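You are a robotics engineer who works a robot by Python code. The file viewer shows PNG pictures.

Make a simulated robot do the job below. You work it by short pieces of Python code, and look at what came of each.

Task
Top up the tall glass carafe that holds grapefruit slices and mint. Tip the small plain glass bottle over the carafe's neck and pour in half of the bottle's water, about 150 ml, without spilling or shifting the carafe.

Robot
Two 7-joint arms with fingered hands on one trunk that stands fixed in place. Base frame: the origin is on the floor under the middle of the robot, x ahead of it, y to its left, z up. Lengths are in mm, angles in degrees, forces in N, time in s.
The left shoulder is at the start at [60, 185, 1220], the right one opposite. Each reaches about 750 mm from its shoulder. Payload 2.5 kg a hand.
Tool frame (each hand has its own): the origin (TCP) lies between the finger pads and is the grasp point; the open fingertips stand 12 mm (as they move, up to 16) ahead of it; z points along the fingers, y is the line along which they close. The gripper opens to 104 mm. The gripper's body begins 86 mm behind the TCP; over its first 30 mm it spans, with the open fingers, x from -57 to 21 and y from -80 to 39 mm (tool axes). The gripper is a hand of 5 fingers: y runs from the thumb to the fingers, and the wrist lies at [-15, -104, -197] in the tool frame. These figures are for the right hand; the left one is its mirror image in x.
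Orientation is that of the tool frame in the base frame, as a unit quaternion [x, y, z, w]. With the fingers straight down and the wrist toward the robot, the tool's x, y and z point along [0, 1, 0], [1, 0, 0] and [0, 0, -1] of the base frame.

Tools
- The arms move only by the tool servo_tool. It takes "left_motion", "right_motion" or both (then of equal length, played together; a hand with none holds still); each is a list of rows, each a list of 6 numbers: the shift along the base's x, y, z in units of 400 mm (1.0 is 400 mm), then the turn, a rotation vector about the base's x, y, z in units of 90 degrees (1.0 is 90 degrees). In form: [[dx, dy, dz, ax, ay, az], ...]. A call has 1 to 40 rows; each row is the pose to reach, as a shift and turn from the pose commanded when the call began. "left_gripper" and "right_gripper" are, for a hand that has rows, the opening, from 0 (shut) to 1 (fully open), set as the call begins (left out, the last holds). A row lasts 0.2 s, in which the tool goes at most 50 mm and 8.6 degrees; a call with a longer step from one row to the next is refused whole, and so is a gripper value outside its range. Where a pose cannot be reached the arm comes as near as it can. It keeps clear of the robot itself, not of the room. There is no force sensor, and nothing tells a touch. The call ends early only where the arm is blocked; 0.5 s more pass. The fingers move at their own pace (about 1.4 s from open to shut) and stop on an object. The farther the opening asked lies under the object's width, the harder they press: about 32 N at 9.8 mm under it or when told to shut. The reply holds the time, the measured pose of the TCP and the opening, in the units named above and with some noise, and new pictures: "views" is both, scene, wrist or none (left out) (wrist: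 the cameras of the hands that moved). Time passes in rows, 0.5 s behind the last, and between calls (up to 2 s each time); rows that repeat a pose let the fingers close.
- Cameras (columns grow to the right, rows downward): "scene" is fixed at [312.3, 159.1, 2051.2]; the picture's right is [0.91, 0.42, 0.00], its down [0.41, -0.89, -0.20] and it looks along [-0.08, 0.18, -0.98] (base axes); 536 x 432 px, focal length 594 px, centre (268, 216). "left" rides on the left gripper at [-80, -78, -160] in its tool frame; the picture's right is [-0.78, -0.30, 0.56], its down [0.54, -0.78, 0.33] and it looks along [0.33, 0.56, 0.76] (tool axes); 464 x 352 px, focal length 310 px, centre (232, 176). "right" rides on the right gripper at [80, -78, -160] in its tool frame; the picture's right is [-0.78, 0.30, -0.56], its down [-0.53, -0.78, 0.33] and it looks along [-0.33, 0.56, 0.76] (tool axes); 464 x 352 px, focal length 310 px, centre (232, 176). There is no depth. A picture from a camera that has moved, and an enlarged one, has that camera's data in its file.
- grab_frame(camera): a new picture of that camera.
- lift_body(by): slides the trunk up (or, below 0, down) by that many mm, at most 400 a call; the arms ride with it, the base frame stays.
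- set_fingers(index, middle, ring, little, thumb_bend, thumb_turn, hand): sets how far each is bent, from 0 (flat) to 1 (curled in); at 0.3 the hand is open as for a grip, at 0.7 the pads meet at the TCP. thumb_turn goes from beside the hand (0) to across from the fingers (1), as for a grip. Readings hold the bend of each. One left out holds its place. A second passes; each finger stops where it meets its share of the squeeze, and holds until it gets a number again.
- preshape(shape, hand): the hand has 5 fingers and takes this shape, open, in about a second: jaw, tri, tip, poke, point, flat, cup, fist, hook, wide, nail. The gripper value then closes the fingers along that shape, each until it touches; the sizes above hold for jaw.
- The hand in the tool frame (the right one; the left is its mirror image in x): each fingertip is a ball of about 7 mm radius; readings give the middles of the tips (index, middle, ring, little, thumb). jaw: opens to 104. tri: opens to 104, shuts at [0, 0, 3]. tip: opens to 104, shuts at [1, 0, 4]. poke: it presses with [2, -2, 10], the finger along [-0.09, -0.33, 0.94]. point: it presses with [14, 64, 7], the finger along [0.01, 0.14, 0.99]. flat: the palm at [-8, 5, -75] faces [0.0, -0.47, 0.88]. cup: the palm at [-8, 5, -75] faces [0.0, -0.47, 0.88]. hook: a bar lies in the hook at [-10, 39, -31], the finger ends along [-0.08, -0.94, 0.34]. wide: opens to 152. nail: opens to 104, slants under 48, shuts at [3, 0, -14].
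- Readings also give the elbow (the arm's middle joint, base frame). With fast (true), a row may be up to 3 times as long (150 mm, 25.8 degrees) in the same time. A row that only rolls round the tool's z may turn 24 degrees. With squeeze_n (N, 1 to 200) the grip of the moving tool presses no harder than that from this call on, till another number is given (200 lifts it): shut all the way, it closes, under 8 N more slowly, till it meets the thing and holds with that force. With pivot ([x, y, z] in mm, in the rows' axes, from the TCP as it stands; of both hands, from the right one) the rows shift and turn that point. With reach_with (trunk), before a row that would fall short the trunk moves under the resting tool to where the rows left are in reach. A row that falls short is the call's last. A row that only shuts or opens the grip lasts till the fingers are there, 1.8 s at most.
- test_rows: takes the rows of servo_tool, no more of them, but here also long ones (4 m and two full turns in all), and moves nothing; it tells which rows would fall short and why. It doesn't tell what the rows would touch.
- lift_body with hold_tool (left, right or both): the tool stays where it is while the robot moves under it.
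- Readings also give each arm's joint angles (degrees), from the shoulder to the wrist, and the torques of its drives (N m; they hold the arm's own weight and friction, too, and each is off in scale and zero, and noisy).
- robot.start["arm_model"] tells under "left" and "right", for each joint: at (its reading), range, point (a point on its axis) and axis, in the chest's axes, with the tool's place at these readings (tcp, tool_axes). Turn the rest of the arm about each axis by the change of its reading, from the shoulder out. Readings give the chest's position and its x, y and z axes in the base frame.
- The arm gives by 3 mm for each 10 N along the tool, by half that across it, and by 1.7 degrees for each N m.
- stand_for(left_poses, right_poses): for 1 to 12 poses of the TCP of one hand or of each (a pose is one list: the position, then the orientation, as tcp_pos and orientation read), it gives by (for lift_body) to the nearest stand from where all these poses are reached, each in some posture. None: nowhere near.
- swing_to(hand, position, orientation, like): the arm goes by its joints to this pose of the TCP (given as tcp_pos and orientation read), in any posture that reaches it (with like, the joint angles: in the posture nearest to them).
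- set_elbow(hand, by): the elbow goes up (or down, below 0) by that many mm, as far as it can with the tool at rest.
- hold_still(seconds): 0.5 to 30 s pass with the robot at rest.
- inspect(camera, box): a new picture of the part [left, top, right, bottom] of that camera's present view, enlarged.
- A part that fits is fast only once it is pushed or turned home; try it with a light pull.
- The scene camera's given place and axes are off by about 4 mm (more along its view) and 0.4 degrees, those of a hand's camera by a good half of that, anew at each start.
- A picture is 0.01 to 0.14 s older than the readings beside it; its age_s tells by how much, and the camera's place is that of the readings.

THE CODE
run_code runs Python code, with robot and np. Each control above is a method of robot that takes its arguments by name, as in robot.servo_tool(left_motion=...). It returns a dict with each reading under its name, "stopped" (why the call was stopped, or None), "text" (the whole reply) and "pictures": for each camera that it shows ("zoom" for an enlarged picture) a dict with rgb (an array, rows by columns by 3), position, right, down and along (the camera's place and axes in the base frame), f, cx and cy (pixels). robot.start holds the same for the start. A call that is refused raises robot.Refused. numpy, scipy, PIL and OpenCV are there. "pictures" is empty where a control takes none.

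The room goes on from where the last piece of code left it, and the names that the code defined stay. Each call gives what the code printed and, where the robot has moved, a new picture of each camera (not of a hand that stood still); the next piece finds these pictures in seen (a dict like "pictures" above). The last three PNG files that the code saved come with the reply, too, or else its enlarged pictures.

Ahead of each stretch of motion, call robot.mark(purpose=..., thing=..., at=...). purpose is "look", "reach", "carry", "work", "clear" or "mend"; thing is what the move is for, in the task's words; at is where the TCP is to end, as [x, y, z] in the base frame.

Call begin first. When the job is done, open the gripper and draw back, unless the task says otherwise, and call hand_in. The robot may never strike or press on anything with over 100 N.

Request:
begin()

```text
The code runs in /workdir/runs/start0.
time_s: 0.0
left_tcp_pos: [308.3, 386.5, 1427.6]
left_orientation: [0.706, 0.708, -0.001, 0.0]
left_opening: 103.6
left_shape: jaw
left_bend: [0.3, 0.3, 0.3, 0.3, 0.3, 0.97]
left_fingertips: [[-5.8, 57.8, 3.1], [11.5, 59.4, 3.7], [28.0, 60.3, 0.2], [42.8, 57.3, -19.8], [0.0, -58.7, 1.5]]
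left_joint angles: [8.0, 136.4, 29.2, 57.4, 128.3, -103.4, -4.3]
left_joint torques: [3.02, 6.74, 2.0, -1.55, 0.01, 0.7, -0.01]
left_elbow: [49.0, 362.6, 1423.7]
right_tcp_pos: [323.3, 21.9, 1432.9]
right_orientation: [0.708, 0.707, -0.001, 0.0]
right_opening: 103.5
right_shape: jaw
right_bend: [0.3, 0.3, 0.3, 0.3, 0.3, 0.97]
right_fingertips: [[5.0, 58.0, 3.9], [-11.3, 58.2, 4.3], [-28.2, 58.9, 0.8], [-42.9, 57.6, -18.7], [0.0, -58.5, 2.0]]
right_joint angles: [154.7, 4.7, -81.2, 58.1, -70.8, 113.0, -120.3]
right_joint torques: [5.57, 2.66, 1.51, -2.29, -0.57, -0.4, 0.03]
right_elbow: [172.1, -184.7, 1464.9]
trunk travel left (down, up): [-775.0, 75.0]
chest position: [2.9, 2.5, 1220.0]
chest axes: [[1.0, -0.0002, -0.002], [0.0002, 1.0, -0.0019], [0.002, 0.0019, 1.0]]
at 0 s; pictures: scene, right, left
```

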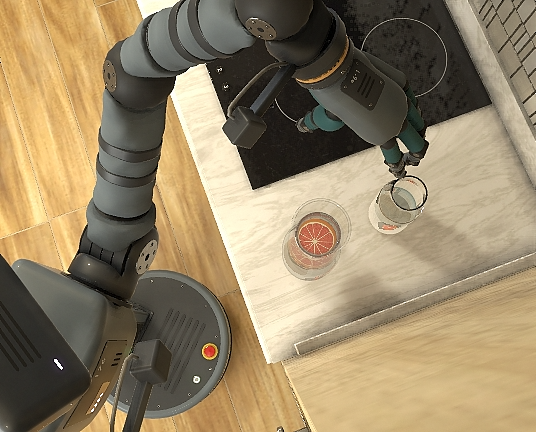

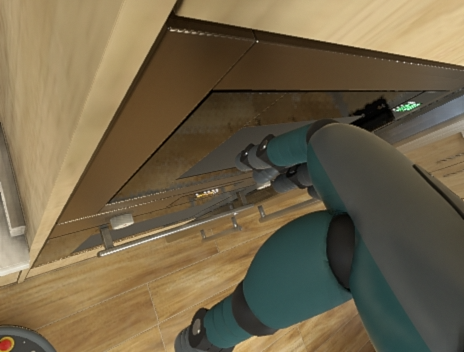

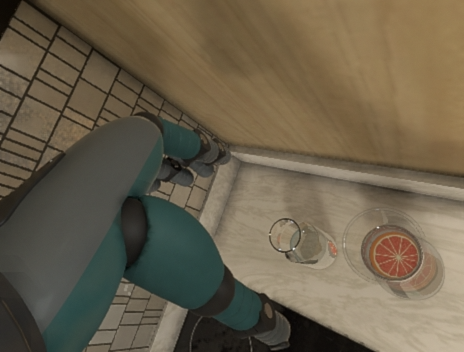

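```python
import numpy as np, json
from PIL import Image
print({k:v for k,v in robot.start.items() if k not in ('pictures','text')})
for k,p in robot.start['pictures'].items():
    print(k,{a:b for a,b in p.items() if a!='rgb'})
z1=robot.inspect(camera='scene',box=[260,150,450,300])
z2=robot.inspect(camera='left',box=[250,180,460,330])
for z,n in((z1,'a'),(z2,'b')):
    p=z['pictures']['zoom'];print({a:b for a,b in p.items() if a!='rgb'},p['rgb'].shape)
    Image.fromarray(p['rgb']).save(f'z_{n}.png')
```

```text
{'stopped': None, 'time_s': 0.0, 'left_tcp_pos': [308.3, 386.5, 1427.6], 'left_orientation': [0.706, 0.708, -0.001, 0.0], 'left_opening': 103.6, 'left_shape': 'jaw', 'left_bend': [0.3, 0.3, 0.3, 0.3, 0.3, 0.97], 'left_fingertips': [[-5.8, 57.8, 3.1], [11.5, 59.4, 3.7], [28.0, 60.3, 0.2], [42.8, 57.3, -19.8], [0.0, -58.7, 1.5]], 'left_joint angles': [8.0, 136.4, 29.2, 57.4, 128.3, -103.4, -4.3], 'left_joint torques': [3.02, 6.74, 2.0, -1.55, 0.01, 0.7, -0.01], 'left_elbow': [49.0, 362.6, 1423.7], 'right_tcp_pos': [323.3, 21.9, 1432.9], 'right_orientation': [0.708, 0.707, -0.001, 0.0], 'right_opening': 103.5, 'right_shape': 'jaw', 'right_bend': [0.3, 0.3, 0.3, 0.3, 0.3, 0.97], 'right_fingertips': [[5.0, 58.0, 3.9], [-11.3, 58.2, 4.3], [-28.2, 58.9, 0.8], [-42.9, 57.6, -18.7], [0.0, -58.5, 2.0]], 'right_joint angles': [154.7, 4.7, -81.2, 58.1, -70.8, 113.0, -120.3], 'right_joint torques': [5.57, 2.66, 1.51, -2.29, -0.57, -0.4, 0.03], 'right_elbow': [172.1, -184.7, 1464.9], 'trunk travel left (down, up)': [-775.0, 75.0], 'chest position': [2.9, 2.5, 1220.0], 'chest axes': [[1.0, -0.0002, -0.002], [0.0002, 1.0, -0.0019], [0.002, 0.0019, 1.0]], 'arm_model': {'left': {'at': [8.02, 136.43, 29.17, 57.4, 128.35, -103.42, -4.29], 'range': [[-66.0, 170.0], [-23.0, 147.0],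 [-147.0, 147.0], [2.0, 144.0], [-164.0, 164.0], [-115.0, 115.0], [-172.0, 172.0]], 'point': [[57.6, 122.5, 0.3], [57.6, 182.7, 0.4], [49.3, 238.4, 58.6], [46.2, 361.3, 203.5], [87.3, 382.6, 273.6], [197.1, 395.2, 407.3], [230.3, 395.3, 363.4]], 'axis': [[0.0, -1.0, -0.0019], [0.9899, -0.0003, 0.1415], [0.1025, -0.6879, -0.7185], [0.5676, 0.6336, -0.5257], [-0.633, -0.0725, -0.7708], [0.0608, -0.9972, 0.0438], [-0.6038, -0.0017, 0.7971]], 'slides': [False, False, False, False, False, False, False], 'tcp': [302.1, 380.6, 210.3], 'tool_axes': [[-0.0011, 1.0, 0.0013], [1.0, 0.0011, 0.0025], [0.0025, 0.0013, -1.0]]}, 'right': {'at': [154.69, 4.69, -81.19, 58.1, -70.85, 113.0, -120.34], 'range': [[-66.0, 170.0], [-23.0, 147.0], [-147.0, 147.0], [2.0, 144.0], [-164.0, 164.0], [-115.0, 115.0], [-172.0, 172.0]], 'point': [[57.6, -127.1, -0.2], [57.6, -187.3, -0.3], [91.9, -194.1, 72.8], [170.0, -190.2, 246.0], [189.4, -137.4, 308.4], [213.0, -0.1, 411.6], [246.2, 0.1, 367.8]], 'axis': [[0.0, -1.0, -0.0019], [0.9049, 0.0008, -0.4257], [0.4243, -0.0834, 0.9017], [-0.8995, -0.1534, 0.4091], [0.1358, 0.7918, 0.5955], [-0.6874, 0.5081, -0.5189], [0.6037, 0.0026, -0.7972]], 'slides': [False, False, False, False, False, False, False], 'tcp': [317.9, 15.6, 214.7], 'tool_axes': [[0.0012, 1.0, 0.0042], [1.0, -0.0012, 0.0024], [0.0024, 0.0042, -1.0]]}}}
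scene {'position': array([ 312.3,  159.1, 2051.2]), 'right': array([0.9061, 0.423 , 0.    ]), 'down': array([ 0.4144, -0.8877, -0.2007]), 'along': array([-0.0849,  0.1819, -0.9796]), 'f': 593.5, 'cx': 268.0, 'cy': 216.0, 'age_s': 0.084}
right {'position': array([ 246.5,  102. , 1592.8]), 'right': array([ 0.2959, -0.7762,  0.5567]), 'down': array([-0.7783, -0.5338, -0.3305]), 'along': array([ 0.5537, -0.3355, -0.7622]), 'f': 309.9, 'cx': 232.0, 'cy': 176.0, 'age_s': 0.029}
left {'position': array([ 230.2,  306.6, 1587.3]), 'right': array([-0.2959, -0.7773, -0.5553]), 'down': array([-0.7767,  0.5342, -0.3337]), 'along': array([ 0.556 ,  0.3325, -0.7618]), 'f': 309.9, 'cx': 232.0, 'cy': 176.0, 'age_s': 0.021}
{'position': array([ 312.3,  159.1, 2051.2]), 'right': array([0.9061, 0.423 , 0.    ]), 'down': array([ 0.4144, -0.8877, -0.2007]), 'along': array([-0.0849,  0.1819, -0.9796]), 'f': 1674.2, 'cx': 22.6, 'cy': 190.6, 'age_s': 0.084} (432, 536, 3)
{'position': array([ 230.2,  306.6, 1587.3]), 'right': array([-0.2959, -0.7773, -0.5553]), 'down': array([-0.7767,  0.5342, -0.3337]), 'along': array([ 0.556 ,  0.3325, -0.7618]), 'f': 684.7, 'cx': -39.8, 'cy': 1.4, 'age_s': 0.021} (352, 464, 3)
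at 0 s; pictures: z_a.png, z_b.png
```

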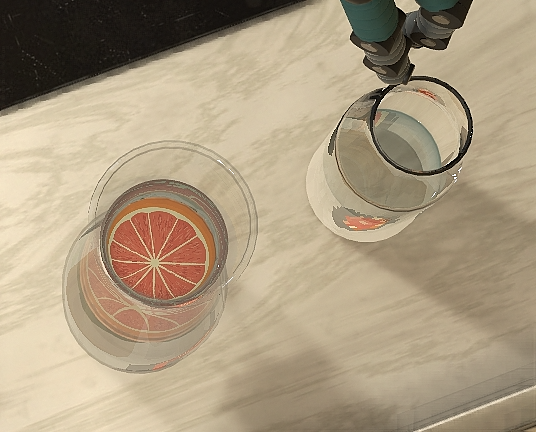

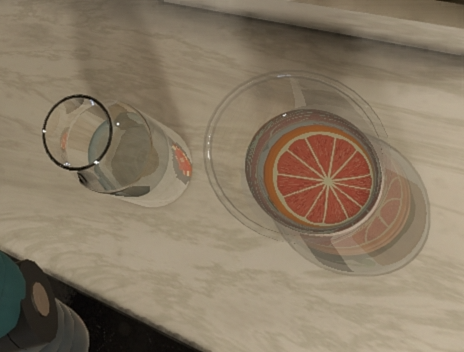

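```python
P={}
def zoom(cam,box,name,s=2):
    z=robot.inspect(camera=cam,box=box);p=z['pictures']['zoom'];P[name]=p
    im=Image.fromarray(p['rgb']);im=im.resize((im.width*s,im.height*s),Image.LANCZOS);im.save(name+'.png');return p
zoom('scene',[272,190,370,288],'sc')
zoom('scene',[358,162,440,244],'sb')
zoom('left',[260,200,350,285],'lb')
for k in P: print(k,{a:b for a,b in P[k].items() if a!='rgb'},P[k]['rgb'].shape)
```

```text
sc {'position': array([ 312.3,  159.1, 2051.2]), 'right': array([0.9061, 0.423 , 0.    ]), 'down': array([ 0.4144, -0.8877, -0.2007]), 'along': array([-0.0849,  0.1819, -0.9796]), 'f': 2616.0, 'cx': 34.4, 'cy': 114.6, 'age_s': 0.084} (432, 536, 3)
sb {'position': array([ 312.3,  159.1, 2051.2]), 'right': array([0.9061, 0.423 , 0.    ]), 'down': array([ 0.4144, -0.8877, -0.2007]), 'along': array([-0.0849,  0.1819, -0.9796]), 'f': 3126.5, 'cx': -422.1, 'cy': 284.5, 'age_s': 0.084} (432, 536, 3)
lb {'position': array([ 230.2,  306.6, 1587.3]), 'right': array([-0.2959, -0.7773, -0.5553]), 'down': array([-0.7767,  0.5342, -0.3337]), 'along': array([ 0.556 ,  0.3325, -0.7618]), 'f': 1283.3, 'cx': -70.3, 'cy': -99.4, 'age_s': 0.021} (352, 464, 3)
at 0 s; pictures: sc.png, sb.png, lb.png
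```

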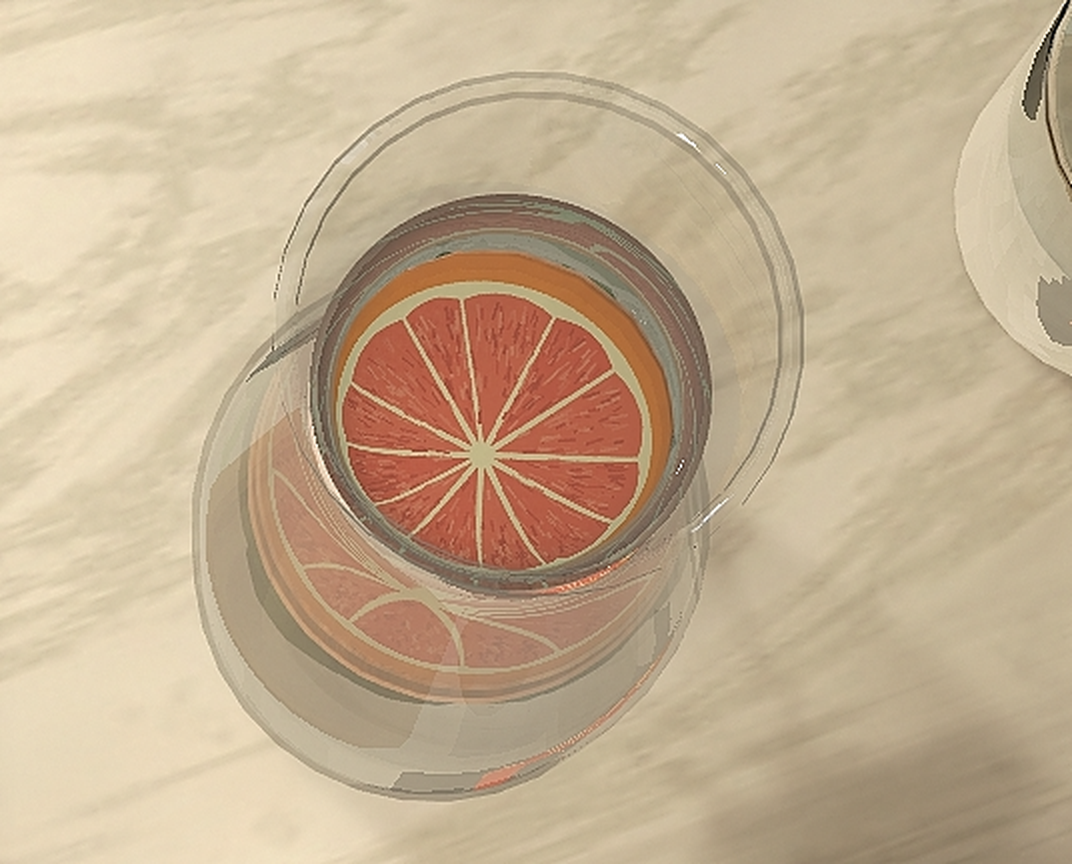

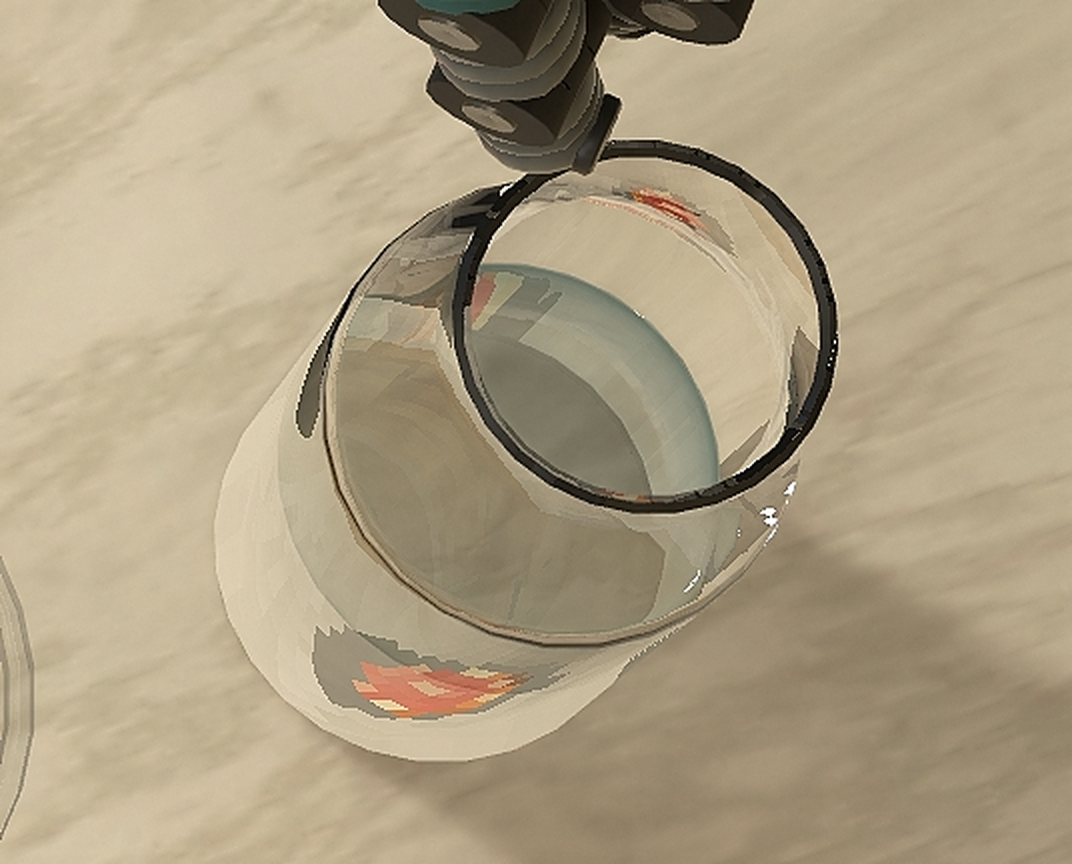

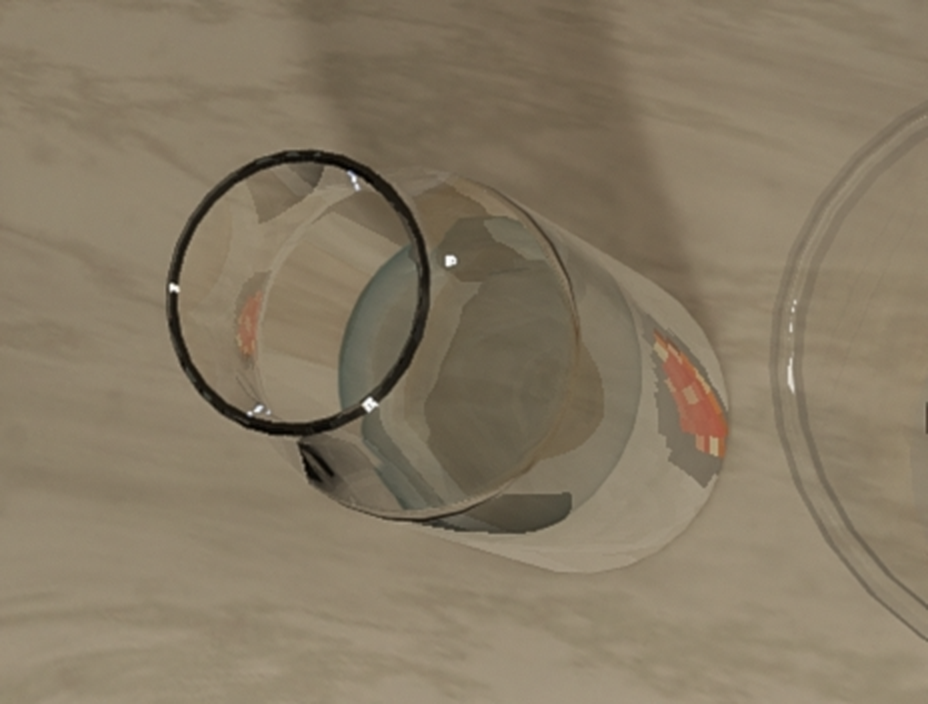

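```python
zoom('left',[335,200,455,310],'lc')
P['s0']=robot.start['pictures']['scene'];P['l0']=robot.start['pictures']['left'];P['r0']=robot.start['pictures']['right']
for k in('s0','l0'):
    im=Image.fromarray(P[k]['rgb']);im.resize((im.width*2,im.height*2),Image.LANCZOS).save(k+'.png')
```

```text
at 0 s; pictures: lc.png, s0.png, l0.png
```

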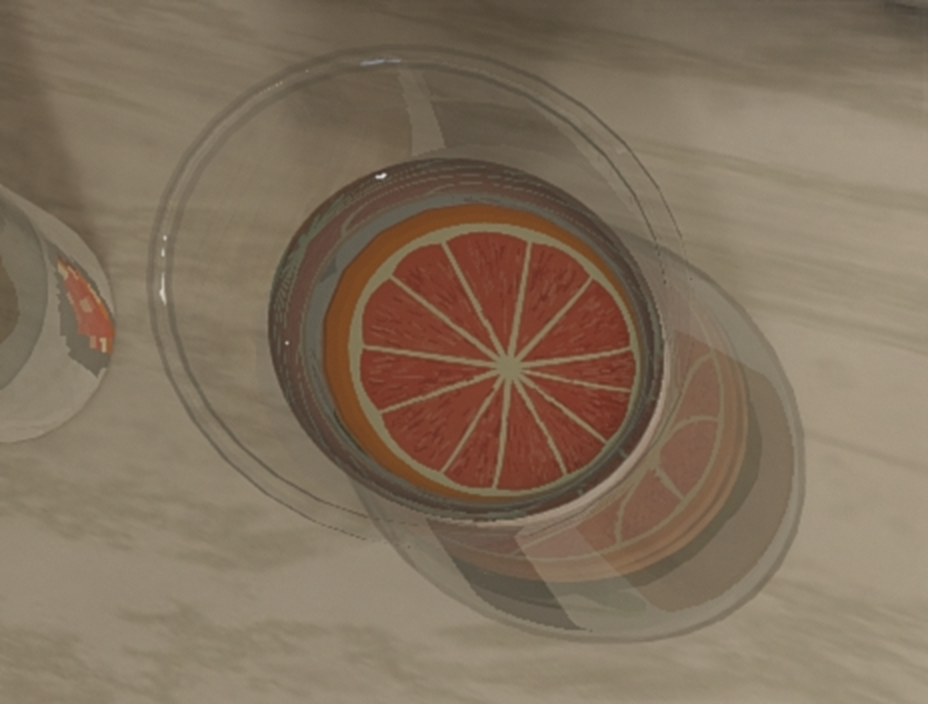

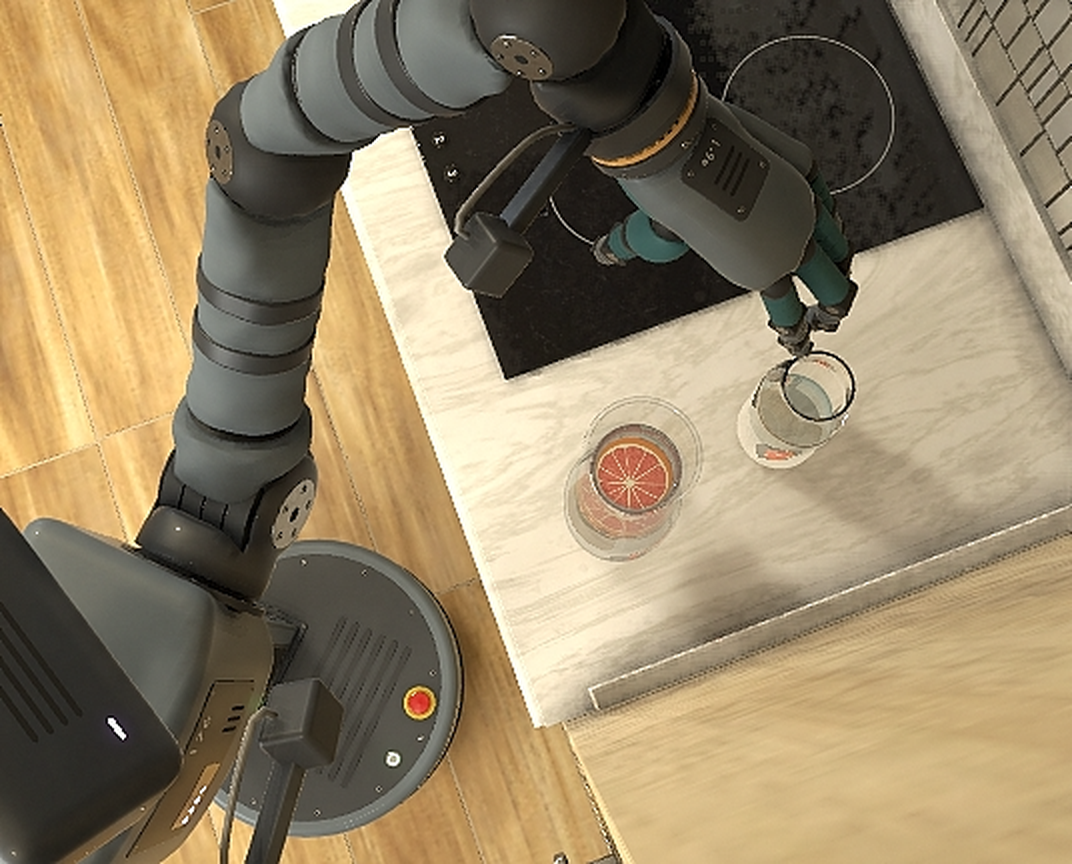

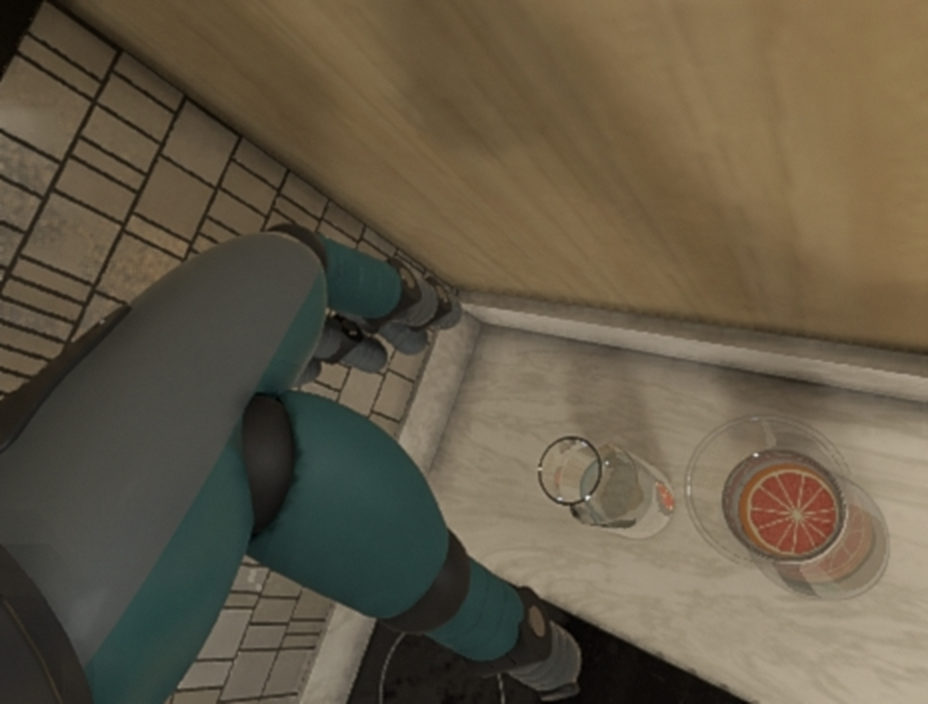

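```python
from scipy.optimize import least_squares
def ray(p,u,v,s=1):
    u=u/s;v=v/s
    d=p['along']+p['right']*(u-p['cx'])/p['f']+p['down']*(v-p['cy'])/p['f']
    return np.array(p['position'],float),d/np.linalg.norm(d)
def hit(p,u,v,z,s=1):
    o,d=ray(p,u,v,s);return o+d*(z-o[2])/d[2]
def proj(p,X,s=1):
    X=np.atleast_2d(X)-p['position'];w=X@p['along']
    return np.c_[(X@p['right'])/w*p['f']+p['cx'],(X@p['down'])/w*p['f']+p['cy']]*s
def tri(rs):
    A=np.zeros((3,3));b=np.zeros(3)
    for o,d in rs:
        M=np.eye(3)-np.outer(d,d);A+=M;b+=M@o
    X=np.linalg.solve(A,b);return X,[np.linalg.norm(np.cross(X-o,d)) for o,d in rs]
def fitc(obs,x0,z=None):
    def f(x):
        zz=x[3] if z is None else z
        return np.array([np.linalg.norm(hit(P[n],u,v,zz,2)[:2]-x[:2])-x[2] for n,pts in obs.items() for u,v in pts])
    r=least_squares(f,x0);return r.x.round(1),np.abs(r.fun).max().round(2)
brim={'sb':[(459,325),(650,148),(830,340),(655,505),(520,200),(780,205),(790,445),(515,450)],
      'lb':[(172,295),(305,156),(424,285),(295,429),(205,205),(390,192),(395,375),(205,390)]}
print('bottle rim',fitc(brim,[470,300,30,1100]))
crim={'sc':[(535,72),(803,335),(275,290),(340,155),(720,140),(765,475)],'lc':[(149,270),(400,46),(220,120),(200,430),(640,165),(560,85)]}
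print('carafe rim outer',fitc(crim,[330,300,50,1100]))
cneck={'sc':[(515,194),(711,395),(312,395),(510,595),(375,250),(655,255)],'lc':[(268,320),(440,158),(663,360),(480,525),(320,205),(600,225),(335,465)]}
print('carafe neck',fitc(cneck,[330,300,50,1100]))
print('grapefruit',tri([ray(P['sc'],481,455,2),ray(P['lc'],508,368,2)]))
bb={'sb':[(215,540),(245,650),(330,730),(440,762),(540,738),(230,460)],'lb':[(730,410),(705,500),(650,555),(585,572),(705,330)]}
print('bottle base',fitc(bb,[470,300,30,900]))
cb={'sc':[(192,540),(225,680),(320,770),(440,800),(560,770),(215,420)],'lc':[(804,440),(775,550),(700,620),(610,642),(500,620),(770,330)]}
print('carafe base',fitc(cb,[330,300,50,900]))
```

```text
bottle rim (array([ 273.3,  343.1,  104.7, 1682.1]), np.float64(10.81))
carafe rim outer (array([ 315.9,  334. ,   44.5, 1195.3]), np.float64(1.87))
carafe neck (array([ 316.3,  334.5,   35.8, 1135.9]), np.float64(1.19))
grapefruit (array([ 315.95070738,  331.96668397, 1080.92335525]), [np.float64(1.036821748243835), np.float64(1.0368217482436846)])
bottle base (array([  42.6, -755.9, 1065.1, 1641.1]), np.float64(5.28))
carafe base (array([317.4, 333. ,  54.3, 971.8]), np.float64(1.74))
at 0 s; pictures: none, as the robot has not moved
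```

```python
def fitc(obs,x0,z=None):
    def f(x):
        zz=x[3] if z is None else z
        return np.array([(np.linalg.norm(hit(P[n],u,v,zz,2)[:2]-x[:2])-x[2])*600/(P[n]['position'][2]-zz) for n,pts in obs.items() for u,v in pts])
    r=least_squares(f,x0);return r.x.round(1),np.abs(r.fun).max().round(2)
print('bottle rim',fitc(brim,[420,450,30,1130]))
print('bottle base',fitc(bb,[420,450,35,950]))
print('carafe rim outer',fitc(crim,[330,300,50,1100]))
print('carafe neck',fitc(cneck,[330,300,50,1100]))
print('carafe base',fitc(cb,[330,300,50,900]))
bs={'sb':[(325,420),(360,540),(450,620),(560,646),(660,630),(345,310),(400,235)],'lb':[(580,340),(560,255),(500,195),(545,455),(470,505),(400,521)]}
print('bottle shoulder',fitc(bs,[420,450,35,1050]))
for z in (900,920,950):
  print(z)
  for n,(u,v) in dict(cornerFront=(535,725),edge2=(341,190),edge3=(272,0),hob1=(505,379),hob2=(983,208),hob0=(410,128),splash1=(597,708),splash2=(1072,528),splash_top1=(590,690),splash_top2=(1072,505),back1=(1072,410),back2=(890,0)).items():
    print('  ',n,hit(P['s0'],u,v,z,2).round())
  for n,(u,v) in dict(corner=(482,323),side=(928,402),back=(430,470),hob_a=(548,602),hob_b=(752,703)).items():
    print('  L',n,hit(P['l0'],u,v,z,2).round())
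```

```text
bottle rim (array([ 427.3,  473.6,   29.4, 1081. ]), np.float64(1.55))
bottle base (array([426.5, 472.9,  39.9, 907.5]), np.float64(1.53))
carafe rim outer (array([ 315.8,  333.6,   44.7, 1193.4]), np.float64(1.81))
carafe neck (array([ 316. ,  334.1,   35.9, 1135.5]), np.float64(1.14))
carafe base (array([317.5, 333. ,  54.6, 974.9]), np.float64(1.06))
bottle shoulder (array([ 425.8,  472.4,   39.8, 1021.2]), np.float64(1.18))
900
   cornerFront [331. 117. 900.]
   edge2 [-78. 519. 900.]
   edge3 [-243.  681.  900.]
   hob1 [162. 409. 900.]
   hob2 [530. 781. 900.]
   hob0 [-44. 611. 900.]
   splash1 [377. 156. 900.]
   splash2 [726. 507. 900.]
   splash_top1 [364. 168. 900.]
   splash_top2 [718. 529. 900.]
   back1 [686. 618. 900.]
   back2 [356. 961. 900.]
  L corner [757. 563. 900.]
  L side [385. 189. 900.]
  L back [597. 719. 900.]
  L hob_a [374. 620. 900.]
  L hob_b [218. 462. 900.]
920
   cornerFront [331. 118. 920.]
   edge2 [-71. 513. 920.]
   edge3 [-233.  672.  920.]
   hob1 [164. 404. 920.]
   hob2 [526. 770. 920.]
   hob0 [-38. 603. 920.]
   splash1 [376. 156. 920.]
   splash2 [719. 501. 920.]
   splash_top1 [364. 168. 920.]
   splash_top2 [711. 522. 920.]
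   back1 [679. 610. 920.]
   back2 [355. 947. 920.]
  L corner [741. 556. 920.]
  L side [381. 192. 920.]
  L back [586. 707. 920.]
  L hob_a [369. 611. 920.]
  L hob_b [218. 458. 920.]
950
   cornerFront [330. 119. 950.]
   edge2 [-61. 503. 950.]
   edge3 [-219.  658.  950.]
   hob1 [168. 398. 950.]
   hob2 [521. 754. 950.]
   hob0 [-28. 591. 950.]
   splash1 [375. 156. 950.]
   splash2 [708. 492. 950.]
   splash_top1 [362. 168. 950.]
   splash_top2 [701. 512. 950.]
   back1 [670. 598. 950.]
   back2 [354. 926. 950.]
  L corner [718. 545. 950.]
  L side [374. 197. 950.]
  L back [570. 689. 950.]
  L hob_a [363. 597. 950.]
  L hob_b [219. 451. 950.]
at 0 s; pictures: none, as the robot has not moved
```

```python
from scipy.spatial.transform import Rotation as Rot, Slerp
ws={'sb':[(480,265),(560,272),(640,315),(700,400),(718,480)],'lb':[(415,243),(360,290),(338,370),(345,410)]}
print('water (through mouth)',fitc(ws,[427,473,36,990]))
ws2={'sb':ws['sb']+[(277,470),(310,580)],'lb':ws['lb']+[(640,360),(620,450),(570,505)]}
print('water (all)',fitc(ws2,[427,473,36,990]))
AM=robot.start['arm_model']['left']
q0=np.array(AM['at']);rng=np.array(AM['range']);pts=np.array(AM['point']);axs=np.array(AM['axis']);axs/=np.linalg.norm(axs,axis=1)[:,None]
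T0=np.array(AM['tcp']);R0=Rot.from_matrix(np.array(AM['tool_axes']).T).as_matrix()
chest=np.array(robot.start['chest position']);CA=np.array(robot.start['chest axes']).T
def fk(q,ch=None):
    ch=chest if ch is None else ch
    R=np.eye(3);t=np.zeros(3);J=[]
    for i in range(7):
        J.append(R@pts[i]+t)
        Ri=Rot.from_rotvec(axs[i]*np.radians(q[i]-q0[i])).as_matrix()
        t=t+R@(pts[i]-Ri@pts[i]);R=R@Ri
    return CA@(R@T0+t)+ch,CA@R@R0,np.array(J)@CA.T+ch
def ik(p,R,qi,w=0.02,ch=None):
    def f(q):
        a,b,_=fk(q,ch);return np.r_[a-p,Rot.from_matrix(b@R.T).as_rotvec()*300,w*(q-qi)]
    r=least_squares(f,np.clip(qi,rng[:,0]+1,rng[:,1]-1),bounds=(rng[:,0],rng[:,1]));return r.x,np.linalg.norm(r.fun[:6])
def Rg(th,pitch):
    th=np.radians(th);pt=np.radians(pitch)
    a=np.array([np.cos(th),np.sin(th),0]);y=np.array([-np.sin(th),np.cos(th),0]);z=a*np.cos(pt)+np.array([0,0,-1])*np.sin(pt)
    return np.c_[np.cross(y,z),y,z]
print(fk(q0))
B=np.array([427,473,997.])
for th in(-15,-25,-35,-45):
    R=Rg(th,10)
    for qi in ([0,60,0,80,0,0,0],q0):
        q,e=ik(B,R,np.array(qi,float));print(th,q.round(),round(e,1),'elbow',fk(q)[2][3].round(),'wrist',fk(q)[2][5].round())
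```

```text
water (through mouth) (array([427.3, 474.3,  41.2, 963.9]), np.float64(1.58))
water (all) (array([427.8, 474.3,  38.8, 969.2]), np.float64(1.47))
(array([ 305.49672,  383.43915, 1428.97266]), array([[-8.99023008e-04,  1.00000149e+00,  4.99541781e-04],
       [ 1.00000124e+00,  9.03122061e-04, -5.99123269e-04],
       [-5.99174943e-04,  4.98624115e-04, -1.00000350e+00]]), array([[  60.5251 ,  124.98905, 1219.95205],
       [  60.53734,  185.18924, 1219.93767],
       [  52.36488,  241.00148, 1278.04844],
       [  49.57926,  364.17741, 1422.72113],
       [  90.82372,  385.60238, 1492.69846],
       [ 200.89364,  398.43445, 1626.15492],
       [ 234.00586,  398.4444 , 1582.18833]]))
-15 [-17.  18.  41. 106.  50. -23.  61.] 0.0 elbow [ -0. 283. 975.] wrist [ 210.  423. 1017.]
-15 [-38.  46.  26. 106. 142.  17.  -4.] 0.0 elbow [ -38.  384. 1065.] wrist [ 210.  423. 1016.]
-25 [-39.  49.  29.  99.  66.   3.  74.] 0.0 elbow [ -35.  394. 1077.] wrist [ 204.  461. 1017.]
-25 [-37.  45.  31.  99. 134.  -2.   3.] 0.0 elbow [ -35.  384. 1062.] wrist [ 204.  462. 1016.]
-35 [-51.  66.  25.  89.  47.  22. 107.] 0.0 elbow [  -8.  435. 1141.] wrist [ 206.  500. 1017.]
-35 [-29.  43.  35.  89. 127. -24.   4.] 0.0 elbow [ -16.  376. 1044.] wrist [ 206.  500. 1017.]
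-45 [-49.  75.  16.  77.  37.  37. 123.] 0.0 elbow [  25.  447. 1163.] wrist [ 214.  538. 1016.]
-45 [-21.  46.  35.  77. 132. -41.  -3.] 0.0 elbow [  10.  387. 1047.] wrist [ 214.  538. 1017.]
at 0 s; pictures: none, as the robot has not moved
```

```python
cur_p=np.array(robot.start['left_tcp_pos']);cur_R=Rot.from_quat(robot.start['left_orientation']).as_matrix()
def rows_from(poses,p0,Rr0):
    return [list(np.r_[(p-p0)/400,Rot.from_matrix(R@Rr0.T).as_rotvec(degrees=True)/90]) for p,R in poses]
def steps(poses,p0,Rr0):
    ps=[(p0,Rr0)]+list(poses)
    return np.array([[np.linalg.norm(b[0]-a[0]),np.degrees(Rot.from_matrix(b[1]@a[1].T).magnitude())] for a,b in zip(ps,ps[1:])])
def slerp(Ra,Rb,t): return Rot.from_rotvec(Rot.from_matrix(Rb@Ra.T).as_rotvec()*t).as_matrix()@Ra
def ease(n,a=0.25):
    t=(np.arange(n)+.5)/n;v=np.minimum(1,np.minimum(t/a,(1-t)/a));v=np.maximum(v,.25);return np.cumsum(v)/v.sum()
def bez(cs,t):
    cs=[np.array(c,float) for c in cs]
    while len(cs)>1: cs=[a*(1-t)+b*t for a,b in zip(cs,cs[1:])]
    return cs[0]
CAMp=np.array([-80,-78,-160.]);CAMr=np.array([-.7773,-.2959,.5553]);CAMd=np.array([.5342,-.7767,.3337]);CAMa=np.array([.3325,.556,.7618])
def camat(p,R): return dict(position=p+R@CAMp,right=R@CAMr,down=R@CAMd,along=R@CAMa,f=309.9,cx=232,cy=176)
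C=np.array([316,334,1193.])
HP=np.array([[0,-68,10],[0,74,10],[58,74,0],[58,-80,-100],[-24,-80,-100],[-80,-78,-160],[15,-104,-197],[58,40,-100]],float)
def clear(p,R,q=None):
    X=p+HP@R.T
    d=np.hypot(np.maximum(np.linalg.norm(X[:,:2]-C[:2],axis=1)-55,0),np.maximum(X[:,2]-C[2],0))
    return d.min().round(),X[:,2].min().round()
TH,PT=-35,10
RG=Rg(TH,PT);pre=B-120*RG[:,2]+[0,0,10]
path=[(bez([cur_p,[315,520,1330],pre],t),slerp(cur_R,RG,t)) for t in ease(16,.15)]
print(steps(path,cur_p,cur_R).max(0))
q=q0.copy()
for p,R in path:
    q,e=ik(p,R,q);c=camat(p,R)
    print(p.round(),q.round(),round(e),clear(p,R),'carafe px',proj(c,C).round(),'bottle px',proj(c,[427,473,1081]).round(),c['position'].round())
print(robot.test_rows(left_motion=rows_from(path+[(B,RG)],cur_p,cur_R))['text'])
```

```text
[41.29259544  6.85703381]
[ 309.  391. 1424.] [   8.  135.   29.   58.  128. -103.   -4.] 0 (np.float64(224.0), np.float64(1413.0)) carafe px [[382. 248.]] bottle px [[283. 236.]] [ 230.  314. 1585.]
[ 309.  403. 1414.] [  11.  131.   27.   60.  127. -101.   -1.] 0 (np.float64(213.0), np.float64(1402.0)) carafe px [[385. 256.]] bottle px [[281. 240.]] [ 229.  332. 1577.]
[ 310.  421. 1397.] [ 16. 125.  24.  63. 125. -98.   3.] 0 (np.float64(196.0), np.float64(1382.0)) carafe px [[390. 268.]] bottle px [[277. 246.]] [ 225.  360. 1562.]
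[ 311.  437. 1378.] [ 22. 118.  21.  67. 121. -96.   8.] 0 (np.float64(177.0), np.float64(1361.0)) carafe px [[396. 281.]] bottle px [[272. 251.]] [ 222.  387. 1544.]
[ 313.  453. 1356.] [ 31. 111.  17.  72. 115. -95.  13.] 0 (np.float64(158.0), np.float64(1338.0)) carafe px [[403. 294.]] bottle px [[268. 255.]] [ 218.  413. 1522.]
[ 314.  467. 1333.] [  46.   98.   14.   76.  103. -100.   19.] 0 (np.float64(139.0), np.float64(1313.0)) carafe px [[412. 307.]] bottle px [[264. 257.]] [ 213.  437. 1497.]
[ 316.  480. 1307.] [  44.   81.   35.   80.   84. -113.   22.] 0 (np.float64(120.0), np.float64(1287.0)) carafe px [[424. 321.]] bottle px [[261. 259.]] [ 208.  459. 1468.]
[ 317.  492. 1279.] [  35.   72.   51.   83.   77. -115.   23.] 0 (np.float64(103.0), np.float64(1255.0)) carafe px [[441. 335.]] bottle px [[260. 258.]] [ 203.  479. 1436.]
[ 319.  502. 1249.] [  30.   64.   62.   86.   72. -115.   23.] 0 (np.float64(90.0), np.float64(1220.0)) carafe px [[465. 350.]] bottle px [[261. 256.]] [ 197.  497. 1401.]
[ 320.  512. 1216.] [  27.   56.   69.   89.   68. -114.   22.] 0 (np.float64(85.0), np.float64(1183.0)) carafe px [[499. 366.]] bottle px [[266. 253.]] [ 192.  513. 1363.]
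[ 322.  520. 1182.] [  24.   49.   75.   90.   65. -112.   21.] 0 (np.float64(87.0), np.float64(1144.0)) carafe px [[547. 383.]] bottle px [[275. 247.]] [ 186.  527. 1322.]
[ 324.  527. 1145.] [  23.   42.   81.   90.   64. -109.   18.] 0 (np.float64(89.0), np.float64(1102.0)) carafe px [[616. 405.]] bottle px [[289. 240.]] [ 181.  539. 1277.]
[ 326.  533. 1106.] [  21.   35.   85.   89.   62. -106.   16.] 0 (np.float64(90.0), np.float64(1058.0)) carafe px [[716. 433.]] bottle px [[312. 231.]] [ 176.  548. 1230.]
[ 328.  538. 1065.] [  20.   30.   89.   86.   62. -102.   12.] 0 (np.float64(91.0), np.float64(1012.0)) carafe px [[862. 472.]] bottle px [[344. 223.]] [ 171.  555. 1180.]
[ 330.  540. 1039.] [ 20.  26.  92.  83.  62. -99.   9.] 0 (np.float64(91.0), np.float64(983.0)) carafe px [[986. 506.]] bottle px [[369. 218.]] [ 169.  558. 1148.]
[ 330.  541. 1028.] [ 20.  25.  93.  82.  62. -98.   8.] 0 (np.float64(91.0), np.float64(971.0)) carafe px [[1045.  523.]] bottle px [[381. 216.]] [ 168.  559. 1134.]
every row is in reach
left fingertips at the last pose, as now bent (base frame): [[461.0, 516.0, 1003.0], [460.0, 518.0, 986.0], [455.0, 523.0, 970.0], [436.0, 533.0, 959.0], [393.0, 422.0, 997.0]]
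at 0 s; pictures: scene
```

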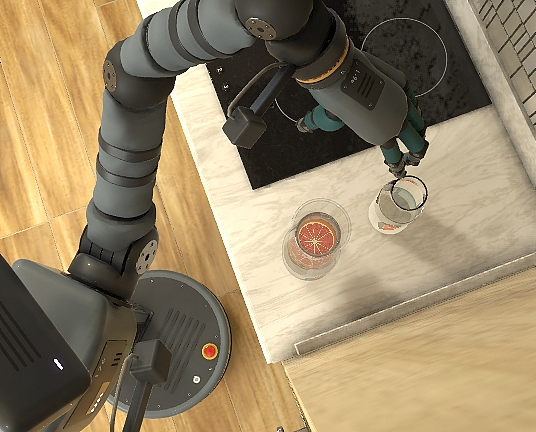

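```python
np.set_printoptions(suppress=True,linewidth=200)
qp,e=ik(pre,RG,np.array([-29,50,35,95,127,-24,4.]));print(qp.round(),e)
for t in np.linspace(0,1,11):
    q=q0+(qp-q0)*t;p,R,J=fk(q);c=camat(p,R)
    print(p.round(),q.round(),[float(a) for a in clear(p,R)],'elb',J[3].round(),'carafe px',proj(c,C).round(),'bottle px',proj(c,[427,473,1081]).round(),c['position'].round())
print('pour')
def pourpose(th,tilt,lip,h=84,r=29,pt=PT):
    Ru=Rg(th,pt);a=np.array([np.cos(np.radians(th)),np.sin(np.radians(th)),0]);d=-Ru[:,1]
    Rt=Rot.from_rotvec(np.cross([0,0,1],d)*np.radians(tilt)).as_matrix()
    return lip-Rt@(np.array([0,0,h])+r*d),Rt@Ru
for th in(-35,-20,-5):
    q=np.array([-29,43,35,89,127,-24,4.])
    for tilt in(0,30,60,75,90):
        d=-Rg(th,0)[:,1]
        p,R=pourpose(th,tilt,C+[0,0,25]-d*(20+max(0,60-tilt)))
        q,e=ik(p,R,q);J=fk(q)[2];c=camat(p,R);print(th,tilt,p.round(),q.round(),round(e),'elb',J[3].round(),'wr',J[5].round(),proj(c,C).round())
```

```text
[-40.  41.  57.  82. 134. -44.   0.] 0.005147117414246208
[ 305.  383. 1429.] [   8.  136.   29.   57.  128. -103.   -4.] [227.0, 1419.0] elb [  50.  364. 1423.] carafe px [[378. 245.]] bottle px [[283. 235.]] [ 227.  303. 1589.]
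[ 345.  394. 1388.] [  3. 127.  32.  60. 129. -97.  -4.] [183.0, 1376.0] elb [  68.  395. 1391.] carafe px [[379. 284.]] bottle px [[262. 270.]] [ 258.  344. 1555.]
[ 377.  402. 1346.] [ -2. 117.  35.  62. 130. -91.  -3.] [138.0, 1330.0] elb [  81.  420. 1353.] carafe px [[385. 325.]] bottle px [[238. 304.]] [ 283.  381. 1515.]
[ 401.  409. 1304.] [ -6. 108.  37.  65. 130. -86.  -3.] [95.0, 1286.0] elb [  87.  439. 1311.] carafe px [[399. 364.]] bottle px [[212. 331.]] [ 300.  416. 1470.]
[ 418.  417. 1263.] [-11.  98.  40.  67. 131. -80.  -2.] [58.0, 1243.0] elb [  86.  451. 1267.] carafe px [[425. 400.]] bottle px [[187. 347.]] [ 309.  447. 1422.]
[ 427.  428. 1223.] [-16.  89.  43.  70. 131. -74.  -2.] [39.0, 1198.0] elb [  77.  455. 1222.] carafe px [[469. 426.]] bottle px [[168. 345.]] [ 309.  476. 1371.]
[ 428.  443. 1184.] [-21.  79.  46.  72. 132. -68.  -2.] [45.0, 1153.0] elb [  60.  453. 1180.] carafe px [[535. 440.]] bottle px [[167. 321.]] [ 300.  502. 1320.]
[ 420.  463. 1145.] [-26.  69.  48.  75. 133. -62.  -1.] [51.0, 1108.0] elb [  37.  443. 1141.] carafe px [[627. 443.]] bottle px [[190. 281.]] [ 281.  524. 1269.]
[ 402.  487. 1106.] [-31.  60.  51.  77. 133. -56.  -1.] [59.0, 1062.0] elb [   9.  426. 1108.] carafe px [[741. 445.]] bottle px [[240. 241.]] [ 253.  541. 1219.]
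[ 372.  514. 1066.] [-35.  50.  54.  79. 134. -50.  -0.] [72.0, 1016.0] elb [ -23.  403. 1083.] carafe px [[876. 464.]] bottle px [[306. 217.]] [ 215.  553. 1174.]
[ 330.  541. 1028.] [-40.  41.  57.  82. 134. -44.   0.] [91.0, 971.0] elb [ -57.  374. 1065.] carafe px [[1045.  523.]] bottle px [[381. 216.]] [ 168.  559. 1134.]
pour
-35 0 [ 379.  423. 1134.] [-46.  40.  62. 122.  88. -30.  60.] 0 elb [ -73.  371. 1076.] wr [ 157.  451. 1154.] [[456. 431.]]
-35 30 [ 383.  430. 1160.] [-24.  29.  59. 117. 102. -34.  11.] 0 elb [ -21.  330. 1006.] wr [ 164.  461. 1124.] [[490. 325.]]
-35 60 [ 378.  422. 1201.] [ -5.  23.  62. 111. 114. -50. -28.] 0 elb [ 49. 308. 979.] wr [ 177.  478. 1120.] [[446. 257.]]
-35 75 [ 378.  423. 1224.] [  3.  25.  63. 105. 120. -58. -44.] 0 elb [ 83. 316. 984.] wr [ 191.  498. 1128.] [[463. 241.]]
-35 90 [ 376.  419. 1247.] [ 10.  28.  63. 100. 124. -66. -57.] 0 elb [110. 328. 996.] wr [ 203.  516. 1143.] [[474. 222.]]
-20 0 [ 353.  436. 1134.] [-22.  20.  65. 134.  59. -53.  71.] 0 elb [-26. 293. 987.] wr [ 133.  406. 1154.] [[456. 431.]]
-20 30 [ 356.  444. 1160.] [-24.  18.  62. 129.  74. -31.  31.] 0 elb [-33. 285. 986.] wr [ 137.  417. 1124.] [[490. 325.]]
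-20 60 [ 353.  435. 1201.] [ -7.  13.  67. 124. 100. -42. -22.] 0 elb [ 39. 266. 962.] wr [ 144.  437. 1120.] [[446. 257.]]
-20 75 [ 353.  436. 1224.] [  1.  17.  69. 118. 108. -51. -40.] 0 elb [ 71. 280. 967.] wr [ 152.  460. 1128.] [[463. 241.]]
-20 90 [ 352.  432. 1247.] [  6.  21.  70. 114. 114. -59. -55.] 0 elb [ 95. 298. 976.] wr [ 160.  481. 1143.] [[474. 222.]]
-5 0 [ 325.  443. 1134.] [-66.  34.  54. 144. 164.  38. -18.] 21 elb [-130.  351. 1122.] wr [ 126.  352. 1129.] [[456. 431.]]
-5 30 [ 326.  451. 1160.] [-61.  30.  55. 141. 142.  28. -26.] 0 elb [-131.  335. 1101.] wr [ 121.  368. 1124.] [[490. 325.]]
-5 60 [ 325.  441. 1201.] [-62.  32.  56. 136.  96.  27.  -6.] 0 elb [-128.  344. 1108.] wr [ 123.  389. 1120.] [[446. 257.]]
-5 75 [ 325.  442. 1224.] [-66.  36.  61. 131.  78.  32.   4.] 0 elb [-125.  359. 1127.] wr [ 125.  414. 1128.] [[463. 241.]]
-5 90 [ 325.  438. 1247.] [-66.  38.  65. 127.  61.  33.  11.] 0 elb [-119.  367. 1131.] wr [ 127.  435. 1143.] [[474. 222.]]
at 0 s; pictures: none, as the robot has not moved
```

```python
def state(r):
    return np.array(r['left_tcp_pos']),Rot.from_quat(r['left_orientation']).as_matrix()
def show(r):
    print({k:r[k] for k in ('stopped','time_s','left_tcp_pos','left_orientation','left_opening','left_joint angles','left_joint torques','left_elbow','chest position','right_tcp_pos') if k in r})
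cmd=[cur_p.copy(),cur_R.copy()]
def go(poses,**kw):
    s=steps(poses,*cmd).max(0);assert s[0]<=50 and s[1]<=8.6,s
    r=robot.servo_tool(left_motion=rows_from(poses,*cmd),**kw)
    if r['stopped'] is None: cmd[0],cmd[1]=poses[-1][0].copy(),poses[-1][1].copy()
    show(r);p,R=state(r);print('err',(p-poses[-1][0]).round(1),Rot.from_matrix(R@poses[-1][1].T).as_rotvec(degrees=True).round(2))
    return r
start_p,start_R=cur_p.copy(),cur_R.copy()
TM=0.42
robot.mark(purpose='reach',thing='small plain glass bottle',at=[427,473,997])
path=[(bez([start_p,[315,520,1330],pre],t),slerp(start_R,RG,t)) for t in TM*ease(7,.2)]
r=go(path,left_gripper=1.0,views='both')
P['l1']=r['pictures']['left'];P['s1']=r['pictures']['scene']
```

```text
{'stopped': None, 'time_s': 2.3, 'left_tcp_pos': [315.0, 477.3, 1308.4], 'left_orientation': [0.549, 0.781, -0.088, 0.285], 'left_opening': 103.6, 'left_joint angles': [48.9, 80.7, 31.9, 80.5, 83.8, -113.9, 23.1], 'left_joint torques': [2.61, 6.78, 1.12, 1.86, 0.18, 0.9, -0.08], 'left_elbow': [97.3, 453.2, 1209.1], 'chest position': [4.2, 2.9, 1217.8], 'right_tcp_pos': [323.6, 22.0, 1432.9]}
err [-0.4 -1.5 -1.1] [ 0.07 -0.29  0.05]
at 2 s; pictures: scene, left
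```

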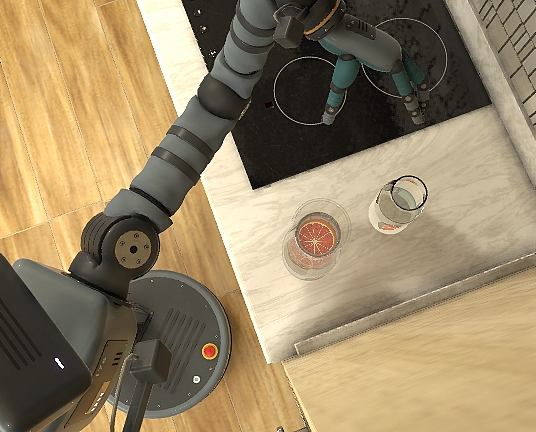

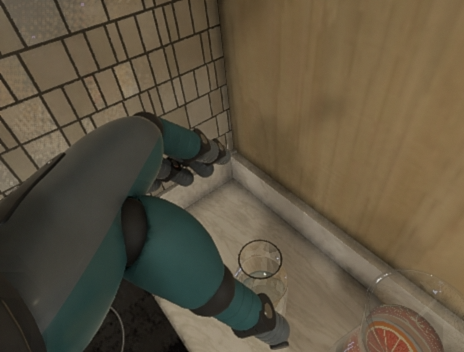

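```python
zoom('left',[220,230,310,310],'lb1')
zoom('left',[335,255,464,352],'lc1')
for k in('lb1','lc1'):print(k,{a:b for a,b in P[k].items() if a!='rgb'})
```

```text
lb1 {'position': array([ 207.5,  454.4, 1470.7]), 'right': array([ 0.106 , -0.9905, -0.0874]), 'down': array([-0.7159, -0.015 , -0.698 ]), 'along': array([ 0.6901,  0.1366, -0.7107]), 'f': 1363.5, 'cx': 86.8, 'cy': -237.6, 'age_s': 0.029}
lc1 {'position': array([ 207.5,  454.4, 1470.7]), 'right': array([ 0.106 , -0.9905, -0.0874]), 'down': array([-0.7159, -0.015 , -0.698 ]), 'along': array([ 0.6901,  0.1366, -0.7107]), 'f': 1114.6, 'cx': -370.5, 'cy': -281.1, 'age_s': 0.029}
at 2 s; pictures: lb1.png, lc1.png
```

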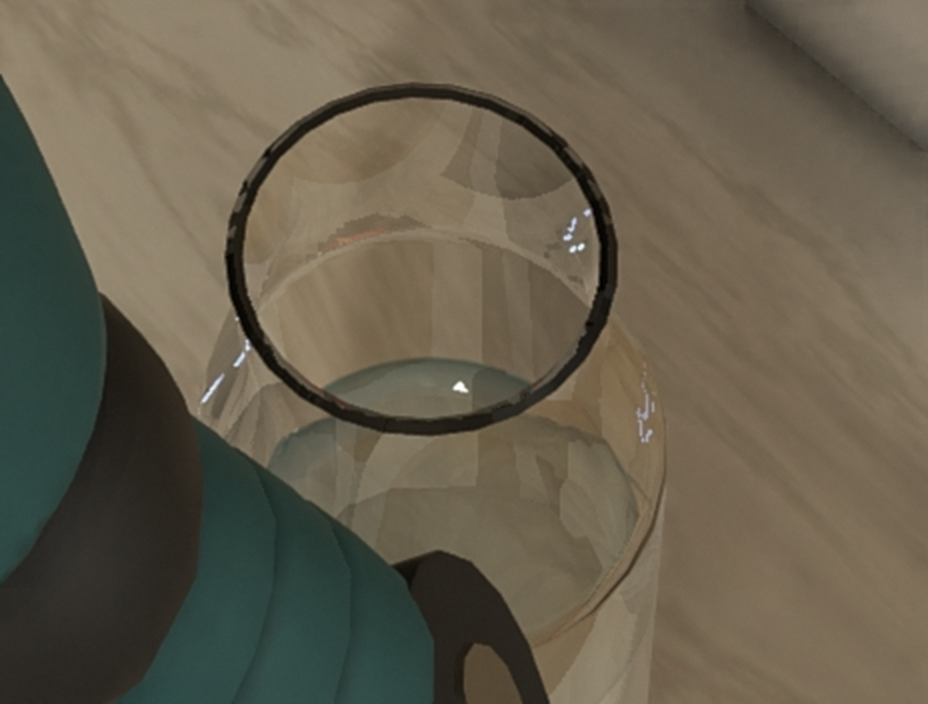

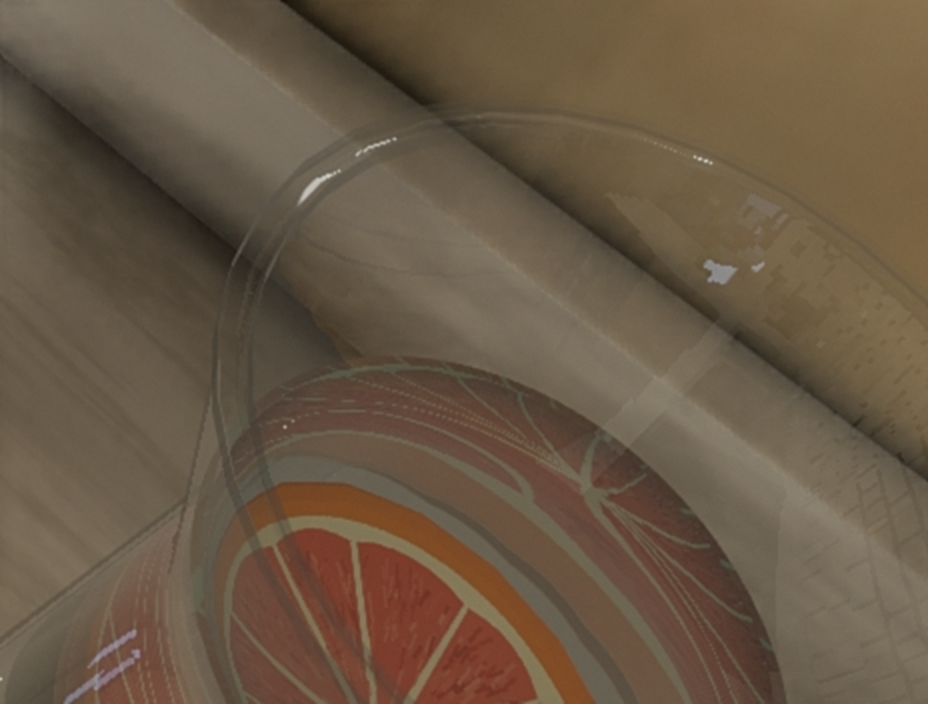

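```python
brim['lb1']=[(234,260),(420,91),(609,255),(425,427),(290,135),(545,132),(570,368),(290,380)]
crim['lc1']=[(213,380),(232,265),(310,160),(490,103),(700,148),(860,250),(228,490),(300,630)]
cneck['lc1']=[(400,355),(280,385),(205,480),(560,400),(700,530),(780,680)]
for name,o,x0 in(('bottle rim',brim,[427,473,30,1080]),('carafe rim',crim,[316,334,45,1190]),('carafe water',cneck,[316,334,36,1135])):
    print(name,fitc(o,x0),'hand only',fitc({k:v for k,v in o.items() if k[0]=='l'},x0))
print('corner',tri([ray(P['l0'],482,323,2),ray(P['l1'],233,179)]))
ws['lb1']=[(330,381),(420,357),(520,378)]
print('bottle water',fitc(ws,[427,473,36,990]))
bs['lb1']=[(665,460),(645,540),(600,605),(545,642),(645,360),(205,385),(230,325)]
print('bottle shoulder',fitc(bs,[427,473,36,1020]))
```

```text
bottle rim (array([ 426.7,  473.1,   29.5, 1081.7]), np.float64(1.78)) hand only (array([ 427.1,  473. ,   29.5, 1080.8]), np.float64(0.81))
carafe rim (array([ 315.4,  333.3,   44.4, 1195.4]), np.float64(1.98)) hand only (array([ 315.3,  333.2,   44.4, 1195.3]), np.float64(1.12))
carafe water (array([ 315. ,  333.6,   35.4, 1139.7]), np.float64(1.4)) hand only (array([ 314.9,  333.5,   35.4, 1139.7]), np.float64(1.27))
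corner (array([755.32934729, 562.25550102, 898.31851132]), [np.float64(2.38432271109519), np.float64(2.3843227110953267)])
bottle water (array([426.7, 473.4,  41. , 966.7]), np.float64(1.58))
bottle shoulder (array([ 426. ,  472.7,   40.3, 1021.2]), np.float64(1.27))
at 2 s; pictures: none, as the robot has not moved
```

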